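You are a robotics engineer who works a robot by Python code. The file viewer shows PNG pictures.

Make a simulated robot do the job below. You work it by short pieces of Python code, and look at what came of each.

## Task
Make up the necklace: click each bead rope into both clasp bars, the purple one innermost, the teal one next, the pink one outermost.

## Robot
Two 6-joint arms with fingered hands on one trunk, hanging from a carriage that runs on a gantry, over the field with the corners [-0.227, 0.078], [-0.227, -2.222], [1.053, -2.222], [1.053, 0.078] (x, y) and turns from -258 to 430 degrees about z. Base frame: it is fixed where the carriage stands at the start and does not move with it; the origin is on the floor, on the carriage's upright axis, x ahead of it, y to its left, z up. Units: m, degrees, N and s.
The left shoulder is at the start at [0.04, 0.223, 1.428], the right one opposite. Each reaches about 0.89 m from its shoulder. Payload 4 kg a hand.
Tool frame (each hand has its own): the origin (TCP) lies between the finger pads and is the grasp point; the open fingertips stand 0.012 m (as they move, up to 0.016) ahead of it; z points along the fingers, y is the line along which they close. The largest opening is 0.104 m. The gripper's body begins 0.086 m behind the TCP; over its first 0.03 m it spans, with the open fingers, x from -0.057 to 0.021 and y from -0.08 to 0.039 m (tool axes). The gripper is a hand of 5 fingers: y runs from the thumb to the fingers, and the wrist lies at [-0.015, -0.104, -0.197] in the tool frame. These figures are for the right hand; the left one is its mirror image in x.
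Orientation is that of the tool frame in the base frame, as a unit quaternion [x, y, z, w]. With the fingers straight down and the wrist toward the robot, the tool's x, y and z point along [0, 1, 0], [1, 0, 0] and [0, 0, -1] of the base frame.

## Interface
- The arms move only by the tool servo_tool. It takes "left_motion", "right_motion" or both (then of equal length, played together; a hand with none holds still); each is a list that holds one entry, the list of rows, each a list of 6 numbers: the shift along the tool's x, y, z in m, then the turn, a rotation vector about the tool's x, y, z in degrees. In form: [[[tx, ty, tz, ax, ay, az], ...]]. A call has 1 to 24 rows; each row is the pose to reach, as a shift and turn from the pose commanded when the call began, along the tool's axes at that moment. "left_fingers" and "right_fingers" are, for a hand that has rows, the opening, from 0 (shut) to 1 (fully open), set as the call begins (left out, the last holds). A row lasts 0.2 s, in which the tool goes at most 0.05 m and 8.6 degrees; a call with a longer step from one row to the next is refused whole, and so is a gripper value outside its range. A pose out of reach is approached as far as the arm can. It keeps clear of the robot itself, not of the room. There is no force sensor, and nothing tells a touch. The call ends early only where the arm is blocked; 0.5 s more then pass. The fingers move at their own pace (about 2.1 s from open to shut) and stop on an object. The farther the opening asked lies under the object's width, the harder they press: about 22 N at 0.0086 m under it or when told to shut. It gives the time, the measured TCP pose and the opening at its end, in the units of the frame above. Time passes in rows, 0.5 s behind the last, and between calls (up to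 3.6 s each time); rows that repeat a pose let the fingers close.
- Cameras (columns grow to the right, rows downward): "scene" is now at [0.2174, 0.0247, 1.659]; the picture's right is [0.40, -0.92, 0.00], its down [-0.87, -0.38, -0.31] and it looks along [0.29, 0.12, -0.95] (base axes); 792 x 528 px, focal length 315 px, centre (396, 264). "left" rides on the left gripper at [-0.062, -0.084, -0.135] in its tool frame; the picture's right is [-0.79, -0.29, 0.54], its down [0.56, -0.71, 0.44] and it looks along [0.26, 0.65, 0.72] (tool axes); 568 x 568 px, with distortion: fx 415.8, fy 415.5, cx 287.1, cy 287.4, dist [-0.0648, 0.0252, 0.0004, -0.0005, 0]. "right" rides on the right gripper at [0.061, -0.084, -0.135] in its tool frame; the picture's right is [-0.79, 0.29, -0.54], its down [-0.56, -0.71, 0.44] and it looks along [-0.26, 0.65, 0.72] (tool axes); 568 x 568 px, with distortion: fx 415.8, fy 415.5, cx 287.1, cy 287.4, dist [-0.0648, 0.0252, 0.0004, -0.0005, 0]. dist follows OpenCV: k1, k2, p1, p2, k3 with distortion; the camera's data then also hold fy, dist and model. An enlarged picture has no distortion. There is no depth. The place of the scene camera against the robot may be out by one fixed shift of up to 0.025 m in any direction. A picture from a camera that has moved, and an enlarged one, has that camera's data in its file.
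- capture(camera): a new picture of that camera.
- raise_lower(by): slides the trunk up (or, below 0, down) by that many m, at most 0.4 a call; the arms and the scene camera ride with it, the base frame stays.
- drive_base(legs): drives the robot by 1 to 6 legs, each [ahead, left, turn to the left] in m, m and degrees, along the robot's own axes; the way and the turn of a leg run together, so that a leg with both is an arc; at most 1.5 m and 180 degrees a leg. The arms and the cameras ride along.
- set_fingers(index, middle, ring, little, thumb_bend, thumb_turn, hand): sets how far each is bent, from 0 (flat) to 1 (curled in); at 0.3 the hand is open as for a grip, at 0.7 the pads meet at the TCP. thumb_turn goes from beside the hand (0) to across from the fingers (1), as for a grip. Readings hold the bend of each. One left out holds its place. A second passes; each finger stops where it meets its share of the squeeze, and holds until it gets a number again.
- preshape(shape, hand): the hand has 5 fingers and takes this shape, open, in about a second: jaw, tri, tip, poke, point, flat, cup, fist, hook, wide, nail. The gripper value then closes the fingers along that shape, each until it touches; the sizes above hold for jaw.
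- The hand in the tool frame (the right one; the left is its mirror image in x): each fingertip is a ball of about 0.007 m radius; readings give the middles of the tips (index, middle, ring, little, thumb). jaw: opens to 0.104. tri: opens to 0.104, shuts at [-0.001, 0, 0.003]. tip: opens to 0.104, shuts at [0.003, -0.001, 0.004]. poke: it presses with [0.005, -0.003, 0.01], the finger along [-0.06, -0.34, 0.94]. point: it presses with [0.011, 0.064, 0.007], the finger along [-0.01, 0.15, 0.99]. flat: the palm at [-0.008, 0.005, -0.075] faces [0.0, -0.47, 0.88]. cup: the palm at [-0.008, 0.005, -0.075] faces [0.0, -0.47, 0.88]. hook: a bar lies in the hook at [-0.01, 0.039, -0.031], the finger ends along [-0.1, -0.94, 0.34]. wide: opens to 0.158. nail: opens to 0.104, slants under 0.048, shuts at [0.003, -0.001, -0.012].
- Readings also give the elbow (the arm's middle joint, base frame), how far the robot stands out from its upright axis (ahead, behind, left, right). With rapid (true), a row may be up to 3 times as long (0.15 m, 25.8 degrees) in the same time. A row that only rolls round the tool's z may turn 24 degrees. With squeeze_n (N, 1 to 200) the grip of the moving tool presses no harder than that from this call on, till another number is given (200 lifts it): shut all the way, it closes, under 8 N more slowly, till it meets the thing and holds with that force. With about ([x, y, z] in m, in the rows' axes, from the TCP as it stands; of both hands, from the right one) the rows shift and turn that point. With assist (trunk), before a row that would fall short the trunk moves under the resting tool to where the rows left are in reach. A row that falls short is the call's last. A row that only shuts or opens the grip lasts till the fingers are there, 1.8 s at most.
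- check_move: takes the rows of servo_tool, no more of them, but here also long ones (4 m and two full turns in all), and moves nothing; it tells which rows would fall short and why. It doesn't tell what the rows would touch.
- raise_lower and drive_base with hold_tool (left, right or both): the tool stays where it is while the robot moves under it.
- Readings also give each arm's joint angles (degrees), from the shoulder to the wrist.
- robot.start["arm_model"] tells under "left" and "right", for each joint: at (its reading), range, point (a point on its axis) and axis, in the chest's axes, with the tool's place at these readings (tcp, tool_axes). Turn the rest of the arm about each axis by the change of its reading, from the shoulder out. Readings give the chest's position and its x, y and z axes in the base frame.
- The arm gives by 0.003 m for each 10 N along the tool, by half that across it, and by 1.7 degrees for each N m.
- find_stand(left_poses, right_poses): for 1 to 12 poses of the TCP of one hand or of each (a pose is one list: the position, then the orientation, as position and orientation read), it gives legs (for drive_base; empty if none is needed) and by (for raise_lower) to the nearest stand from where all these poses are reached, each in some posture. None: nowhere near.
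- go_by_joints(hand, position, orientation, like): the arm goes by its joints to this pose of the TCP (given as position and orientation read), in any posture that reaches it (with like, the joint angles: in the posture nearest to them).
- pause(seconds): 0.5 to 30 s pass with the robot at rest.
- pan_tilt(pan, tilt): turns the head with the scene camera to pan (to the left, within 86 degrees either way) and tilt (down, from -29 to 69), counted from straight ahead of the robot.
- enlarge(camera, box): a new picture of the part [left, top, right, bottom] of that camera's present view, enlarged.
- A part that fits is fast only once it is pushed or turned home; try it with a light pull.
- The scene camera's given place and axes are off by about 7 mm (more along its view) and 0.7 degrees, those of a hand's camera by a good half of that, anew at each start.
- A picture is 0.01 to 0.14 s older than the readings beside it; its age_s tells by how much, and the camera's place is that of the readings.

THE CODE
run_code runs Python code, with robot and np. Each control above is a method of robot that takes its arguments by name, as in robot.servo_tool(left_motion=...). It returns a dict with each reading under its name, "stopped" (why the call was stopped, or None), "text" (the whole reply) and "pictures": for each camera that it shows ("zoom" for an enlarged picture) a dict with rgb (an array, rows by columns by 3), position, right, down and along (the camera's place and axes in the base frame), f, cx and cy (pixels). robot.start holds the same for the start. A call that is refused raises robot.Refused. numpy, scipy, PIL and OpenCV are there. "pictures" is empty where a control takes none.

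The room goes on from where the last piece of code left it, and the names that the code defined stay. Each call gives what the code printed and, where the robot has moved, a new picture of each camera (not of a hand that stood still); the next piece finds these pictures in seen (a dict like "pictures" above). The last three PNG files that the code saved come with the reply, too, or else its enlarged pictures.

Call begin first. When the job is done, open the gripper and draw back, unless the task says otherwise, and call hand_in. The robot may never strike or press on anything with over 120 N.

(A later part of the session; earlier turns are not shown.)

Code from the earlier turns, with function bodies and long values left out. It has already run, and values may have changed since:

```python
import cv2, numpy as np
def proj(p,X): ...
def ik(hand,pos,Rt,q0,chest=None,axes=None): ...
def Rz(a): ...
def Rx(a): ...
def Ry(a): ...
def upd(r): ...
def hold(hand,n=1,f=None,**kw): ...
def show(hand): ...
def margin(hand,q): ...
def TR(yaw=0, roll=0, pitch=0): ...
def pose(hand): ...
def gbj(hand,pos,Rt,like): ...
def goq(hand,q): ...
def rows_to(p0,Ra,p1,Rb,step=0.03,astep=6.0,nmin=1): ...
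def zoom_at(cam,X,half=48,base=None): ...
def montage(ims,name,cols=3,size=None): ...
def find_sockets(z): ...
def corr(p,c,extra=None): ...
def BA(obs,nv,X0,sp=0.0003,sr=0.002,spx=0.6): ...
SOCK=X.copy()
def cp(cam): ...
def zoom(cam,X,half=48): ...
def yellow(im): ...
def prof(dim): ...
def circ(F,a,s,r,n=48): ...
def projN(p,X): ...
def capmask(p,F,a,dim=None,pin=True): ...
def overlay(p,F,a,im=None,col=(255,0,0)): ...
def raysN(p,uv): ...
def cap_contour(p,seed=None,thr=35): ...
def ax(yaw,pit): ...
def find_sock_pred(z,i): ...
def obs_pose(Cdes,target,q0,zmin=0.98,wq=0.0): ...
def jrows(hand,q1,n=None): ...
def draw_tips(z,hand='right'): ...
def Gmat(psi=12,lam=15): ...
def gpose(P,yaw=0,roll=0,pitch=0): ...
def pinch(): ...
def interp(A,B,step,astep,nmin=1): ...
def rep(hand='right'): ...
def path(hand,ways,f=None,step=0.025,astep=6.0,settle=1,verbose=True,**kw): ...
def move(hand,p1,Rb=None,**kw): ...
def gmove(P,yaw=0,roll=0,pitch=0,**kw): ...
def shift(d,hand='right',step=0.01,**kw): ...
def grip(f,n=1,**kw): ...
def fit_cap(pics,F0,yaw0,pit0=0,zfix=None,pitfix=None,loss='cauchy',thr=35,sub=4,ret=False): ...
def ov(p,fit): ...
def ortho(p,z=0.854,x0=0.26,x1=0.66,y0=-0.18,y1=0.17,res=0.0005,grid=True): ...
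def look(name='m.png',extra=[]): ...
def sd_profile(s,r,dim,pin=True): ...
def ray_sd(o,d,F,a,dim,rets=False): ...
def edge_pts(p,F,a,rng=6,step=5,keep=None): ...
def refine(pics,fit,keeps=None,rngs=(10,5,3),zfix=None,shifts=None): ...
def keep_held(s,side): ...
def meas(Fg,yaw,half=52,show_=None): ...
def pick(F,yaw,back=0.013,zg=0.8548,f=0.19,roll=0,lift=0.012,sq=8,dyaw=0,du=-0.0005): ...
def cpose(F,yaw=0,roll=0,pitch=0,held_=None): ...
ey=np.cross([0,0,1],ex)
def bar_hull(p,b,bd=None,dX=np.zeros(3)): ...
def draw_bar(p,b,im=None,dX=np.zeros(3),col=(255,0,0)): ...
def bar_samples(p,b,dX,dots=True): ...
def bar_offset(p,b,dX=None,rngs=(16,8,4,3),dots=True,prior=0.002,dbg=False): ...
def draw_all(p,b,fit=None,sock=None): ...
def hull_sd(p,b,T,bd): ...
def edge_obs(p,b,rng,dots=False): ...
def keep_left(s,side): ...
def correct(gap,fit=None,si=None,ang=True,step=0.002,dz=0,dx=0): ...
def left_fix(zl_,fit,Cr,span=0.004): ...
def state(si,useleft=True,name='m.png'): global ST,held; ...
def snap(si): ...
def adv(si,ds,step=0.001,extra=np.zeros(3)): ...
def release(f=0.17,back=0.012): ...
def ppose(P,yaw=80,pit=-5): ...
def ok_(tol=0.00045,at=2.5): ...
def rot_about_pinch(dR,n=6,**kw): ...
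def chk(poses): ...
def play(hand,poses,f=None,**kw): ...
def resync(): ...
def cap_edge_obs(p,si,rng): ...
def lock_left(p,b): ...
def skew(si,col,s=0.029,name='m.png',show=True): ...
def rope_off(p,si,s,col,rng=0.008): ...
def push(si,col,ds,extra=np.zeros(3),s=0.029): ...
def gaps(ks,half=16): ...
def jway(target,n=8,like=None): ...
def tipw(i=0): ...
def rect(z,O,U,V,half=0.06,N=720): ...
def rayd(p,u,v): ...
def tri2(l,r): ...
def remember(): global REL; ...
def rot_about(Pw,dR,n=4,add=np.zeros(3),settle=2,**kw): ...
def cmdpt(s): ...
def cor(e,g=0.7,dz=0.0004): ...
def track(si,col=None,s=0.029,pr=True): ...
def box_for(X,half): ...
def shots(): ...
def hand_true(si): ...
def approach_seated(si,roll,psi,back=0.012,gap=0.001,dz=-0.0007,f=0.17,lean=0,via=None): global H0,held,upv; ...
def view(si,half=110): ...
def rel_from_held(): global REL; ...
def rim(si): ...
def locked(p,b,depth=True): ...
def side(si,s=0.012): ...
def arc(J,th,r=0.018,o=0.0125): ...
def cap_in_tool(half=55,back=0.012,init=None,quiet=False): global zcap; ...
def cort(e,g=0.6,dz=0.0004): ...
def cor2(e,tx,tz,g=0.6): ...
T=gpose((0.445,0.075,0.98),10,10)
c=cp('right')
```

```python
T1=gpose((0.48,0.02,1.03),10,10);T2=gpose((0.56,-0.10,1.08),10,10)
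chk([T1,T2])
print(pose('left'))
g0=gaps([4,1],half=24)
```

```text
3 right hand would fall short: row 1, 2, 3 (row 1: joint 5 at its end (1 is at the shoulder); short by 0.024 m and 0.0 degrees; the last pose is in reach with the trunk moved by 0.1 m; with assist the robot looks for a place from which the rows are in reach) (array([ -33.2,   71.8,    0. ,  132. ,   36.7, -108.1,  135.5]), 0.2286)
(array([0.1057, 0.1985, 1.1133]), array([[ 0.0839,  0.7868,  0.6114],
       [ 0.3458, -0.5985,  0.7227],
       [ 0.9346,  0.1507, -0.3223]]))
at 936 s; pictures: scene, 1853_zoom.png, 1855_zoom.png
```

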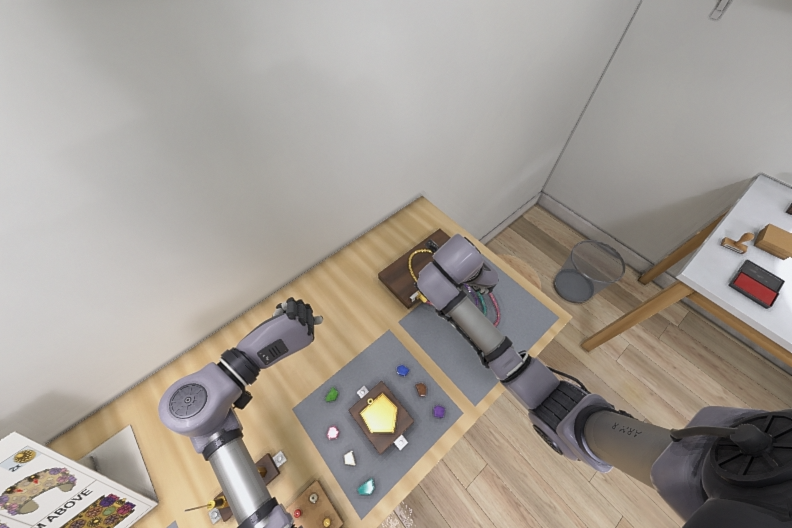

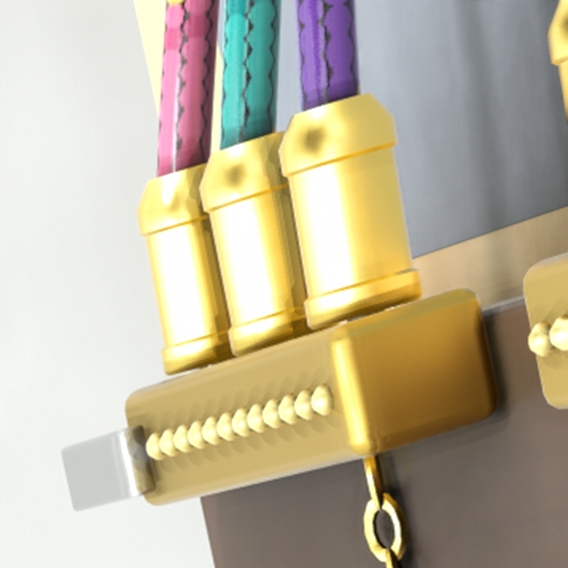

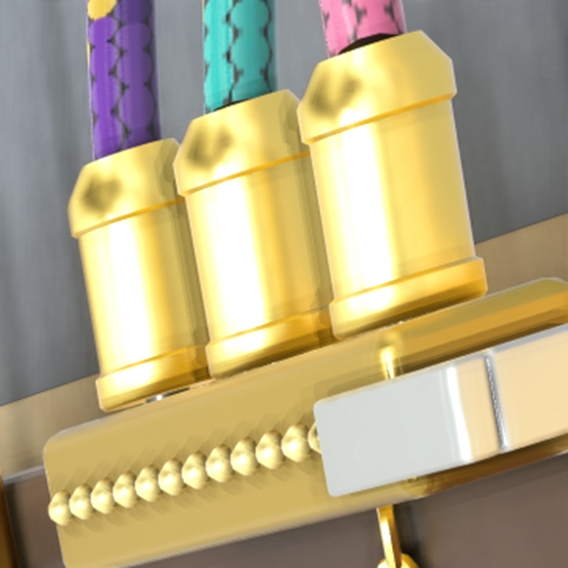

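```python
path('right',[gpose((0.58,0.03,0.96),10,15)],step=0.015,settle=2)
g0=gaps([4,1],half=24)
upd(robot.pause(seconds=30))
g1=gaps([4,1],half=24)
montage(g0+g1,'n.png',2)
for a,b in zip(g0,g1):
    A=cv2.cvtColor(a,cv2.COLOR_RGB2GRAY).astype(np.float32);B=cv2.cvtColor(b,cv2.COLOR_RGB2GRAY).astype(np.float32)
    print(cv2.phaseCorrelate(A[30:330],B[30:330]),cv2.phaseCorrelate(A[380:],B[380:]))
```

```text
right pinch [0.5814 0.0294 0.9604] err [ 1.4 -0.6  0.5] [-0.   0.   0.1] w 0.0166 q [-0.8, 37.5, 0.0, 93.7, 15.4, -98.5, 94.4]
((-0.0013740829273842792, 0.13022865640610348), 0.9512766110897064) ((-0.005906615669232451, 0.1367768909501308), 0.9810655859333498)
((0.11920198424428463, 0.2695684885102594), 0.9505227915445964) ((0.18149423953940413, 0.2752202386660798), 0.9778859964399426)
at 968 s; pictures: scene, right, n.png
```

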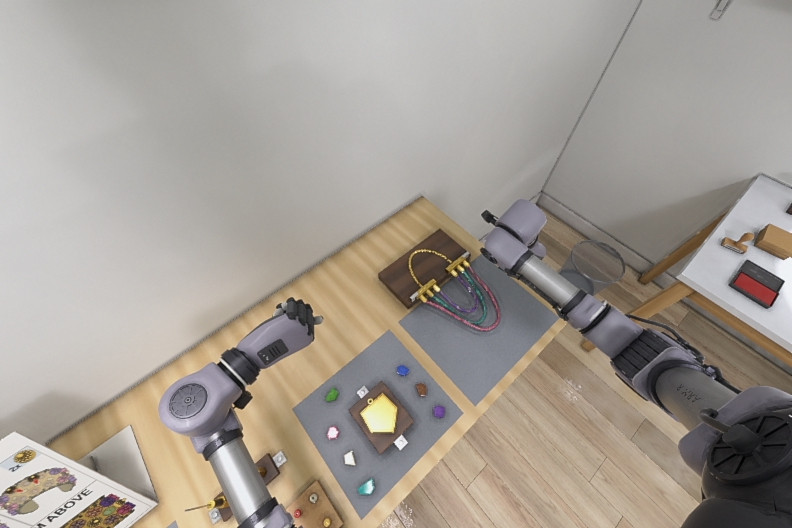

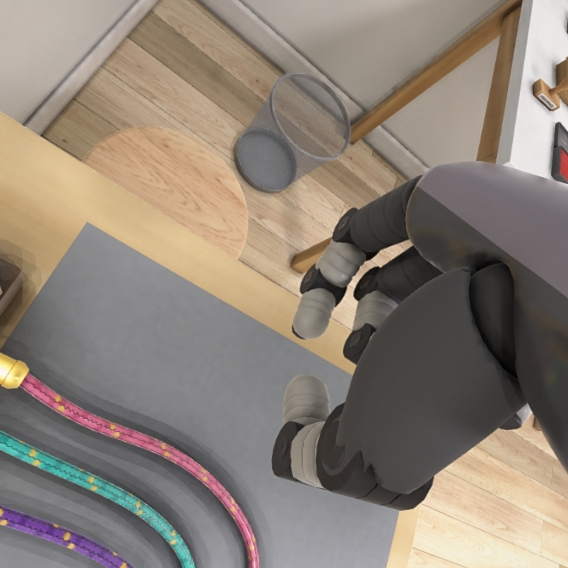

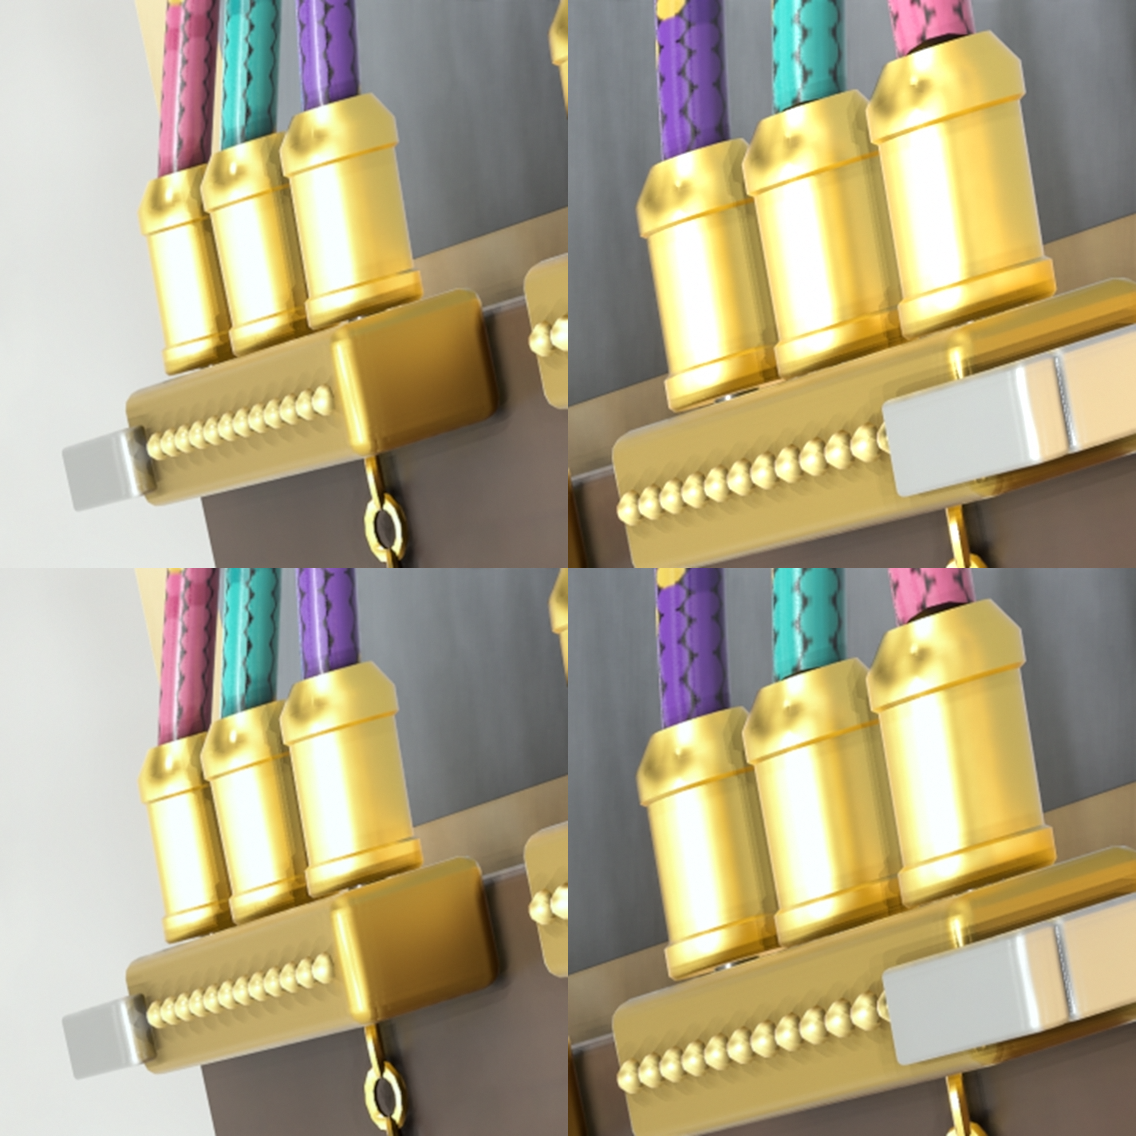

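```python
r=robot.raise_lower(by=0.15);print(r['stopped']);upd(r)
r=robot.preshape(shape='jaw',hand='right');print(r['stopped']);upd(r)
r=robot.preshape(shape='jaw',hand='left');print(r['stopped']);upd(r)
print(r['text'][:1500])
a=zoom('scene',np.array([0.46,0.07,0.87]),70)['rgb']
montage([a,cp('left')['rgb']],'m.png',2)
```

```text
None
None
None
clock: 972.2
left_position: [0.1051, 0.1973, 1.2329]
left_orientation: [0.708, 0.399, 0.546, -0.201]
left_width: 0.0916
left_shape: jaw
left_bend: [0.33, 0.36, 0.38, 0.42, 0.35, 0.97]
left_fingertips: [[-0.0102, 0.0549, 0.0032], [0.0102, 0.0503, 0.0037], [0.0305, 0.0475, 0.0016], [0.052, 0.0448, -0.0137], [-0.0018, -0.0556, 0.0018]]
left_joint angles: [16.4, -11.2, 0.0, 79.2, -112.2, 76.2, 27.0]
left_elbow: [-0.1287, -0.1772, 1.2327]
right_position: [0.5776, 0.0244, 1.0671]
right_orientation: [0.736, 0.664, -0.115, -0.069]
right_width: 0.098
right_shape: jaw
right_bend: [0.31, 0.3, 0.3, 0.33, 0.33, 0.98]
right_fingertips: [[0.0107, 0.0566, 0.0032], [-0.01, 0.0597, 0.0038], [-0.0313, 0.0586, 0.0], [-0.0545, 0.0518, -0.0173], [0.0, -0.0605, 0.0004]]
right_joint angles: [-0.5, 37.4, 0.0, 93.4, 15.6, -98.9, 94.1]
right_elbow: [0.46, -0.2795, 1.2726]
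trunk travel left (down, up): [-0.8, 0.0]
robot x, y, heading: [0.027, -0.3462, 89.7]
stands out: [0.591, 0.094, 0.288, 0.631]
chest position: [0.0277, -0.3443, 1.5476]
chest axes: [[0.0054, 1.0, 0.0], [-1.0, 0.0054, 0.0], [0.0, 0.0, 1.0]]
head pan, tilt: [-40.0, 58.0]
at 972 s; pictures: scene, right, left, m.png
```

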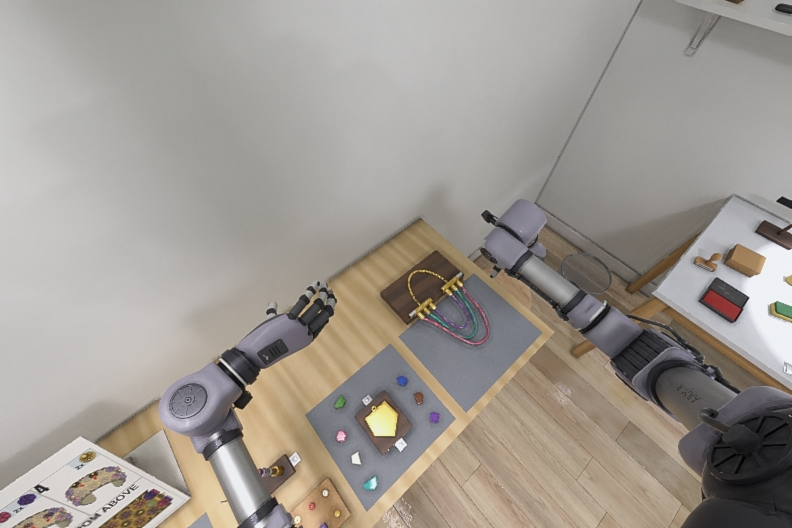

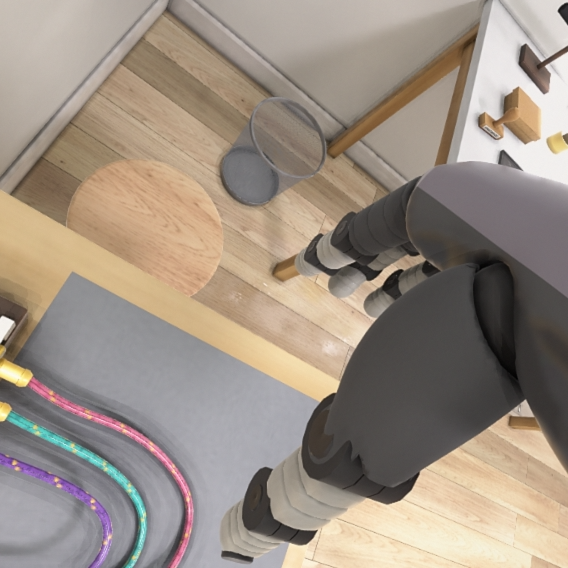

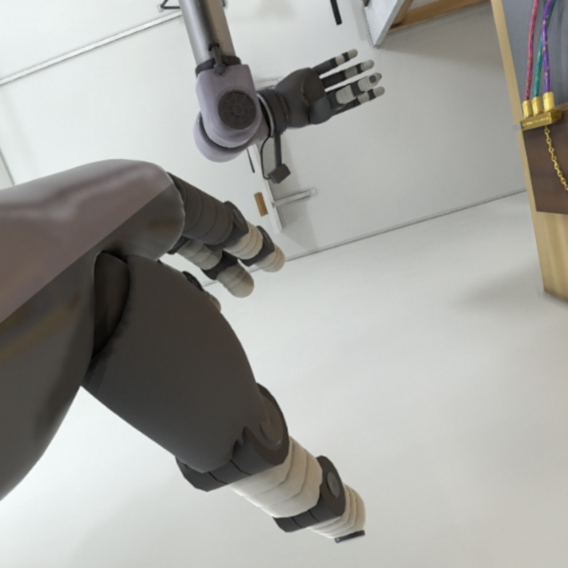

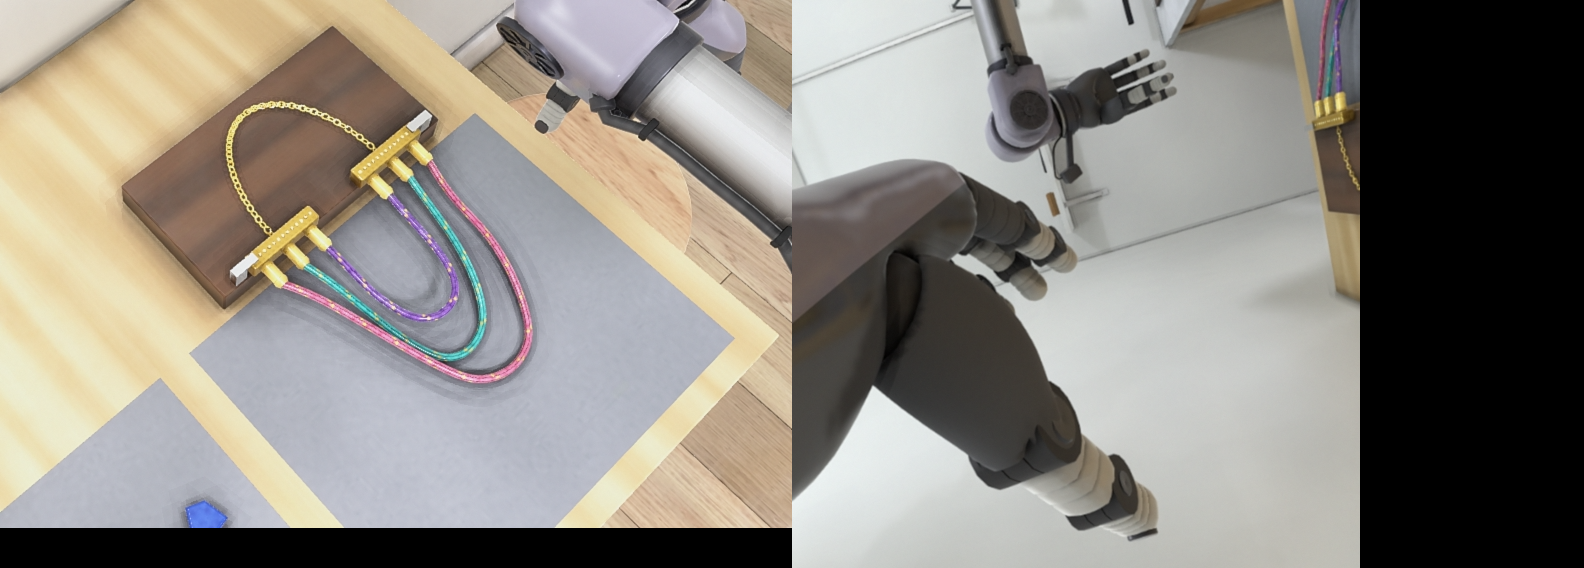

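Request:
hand_in()

```text
Handed in.
```

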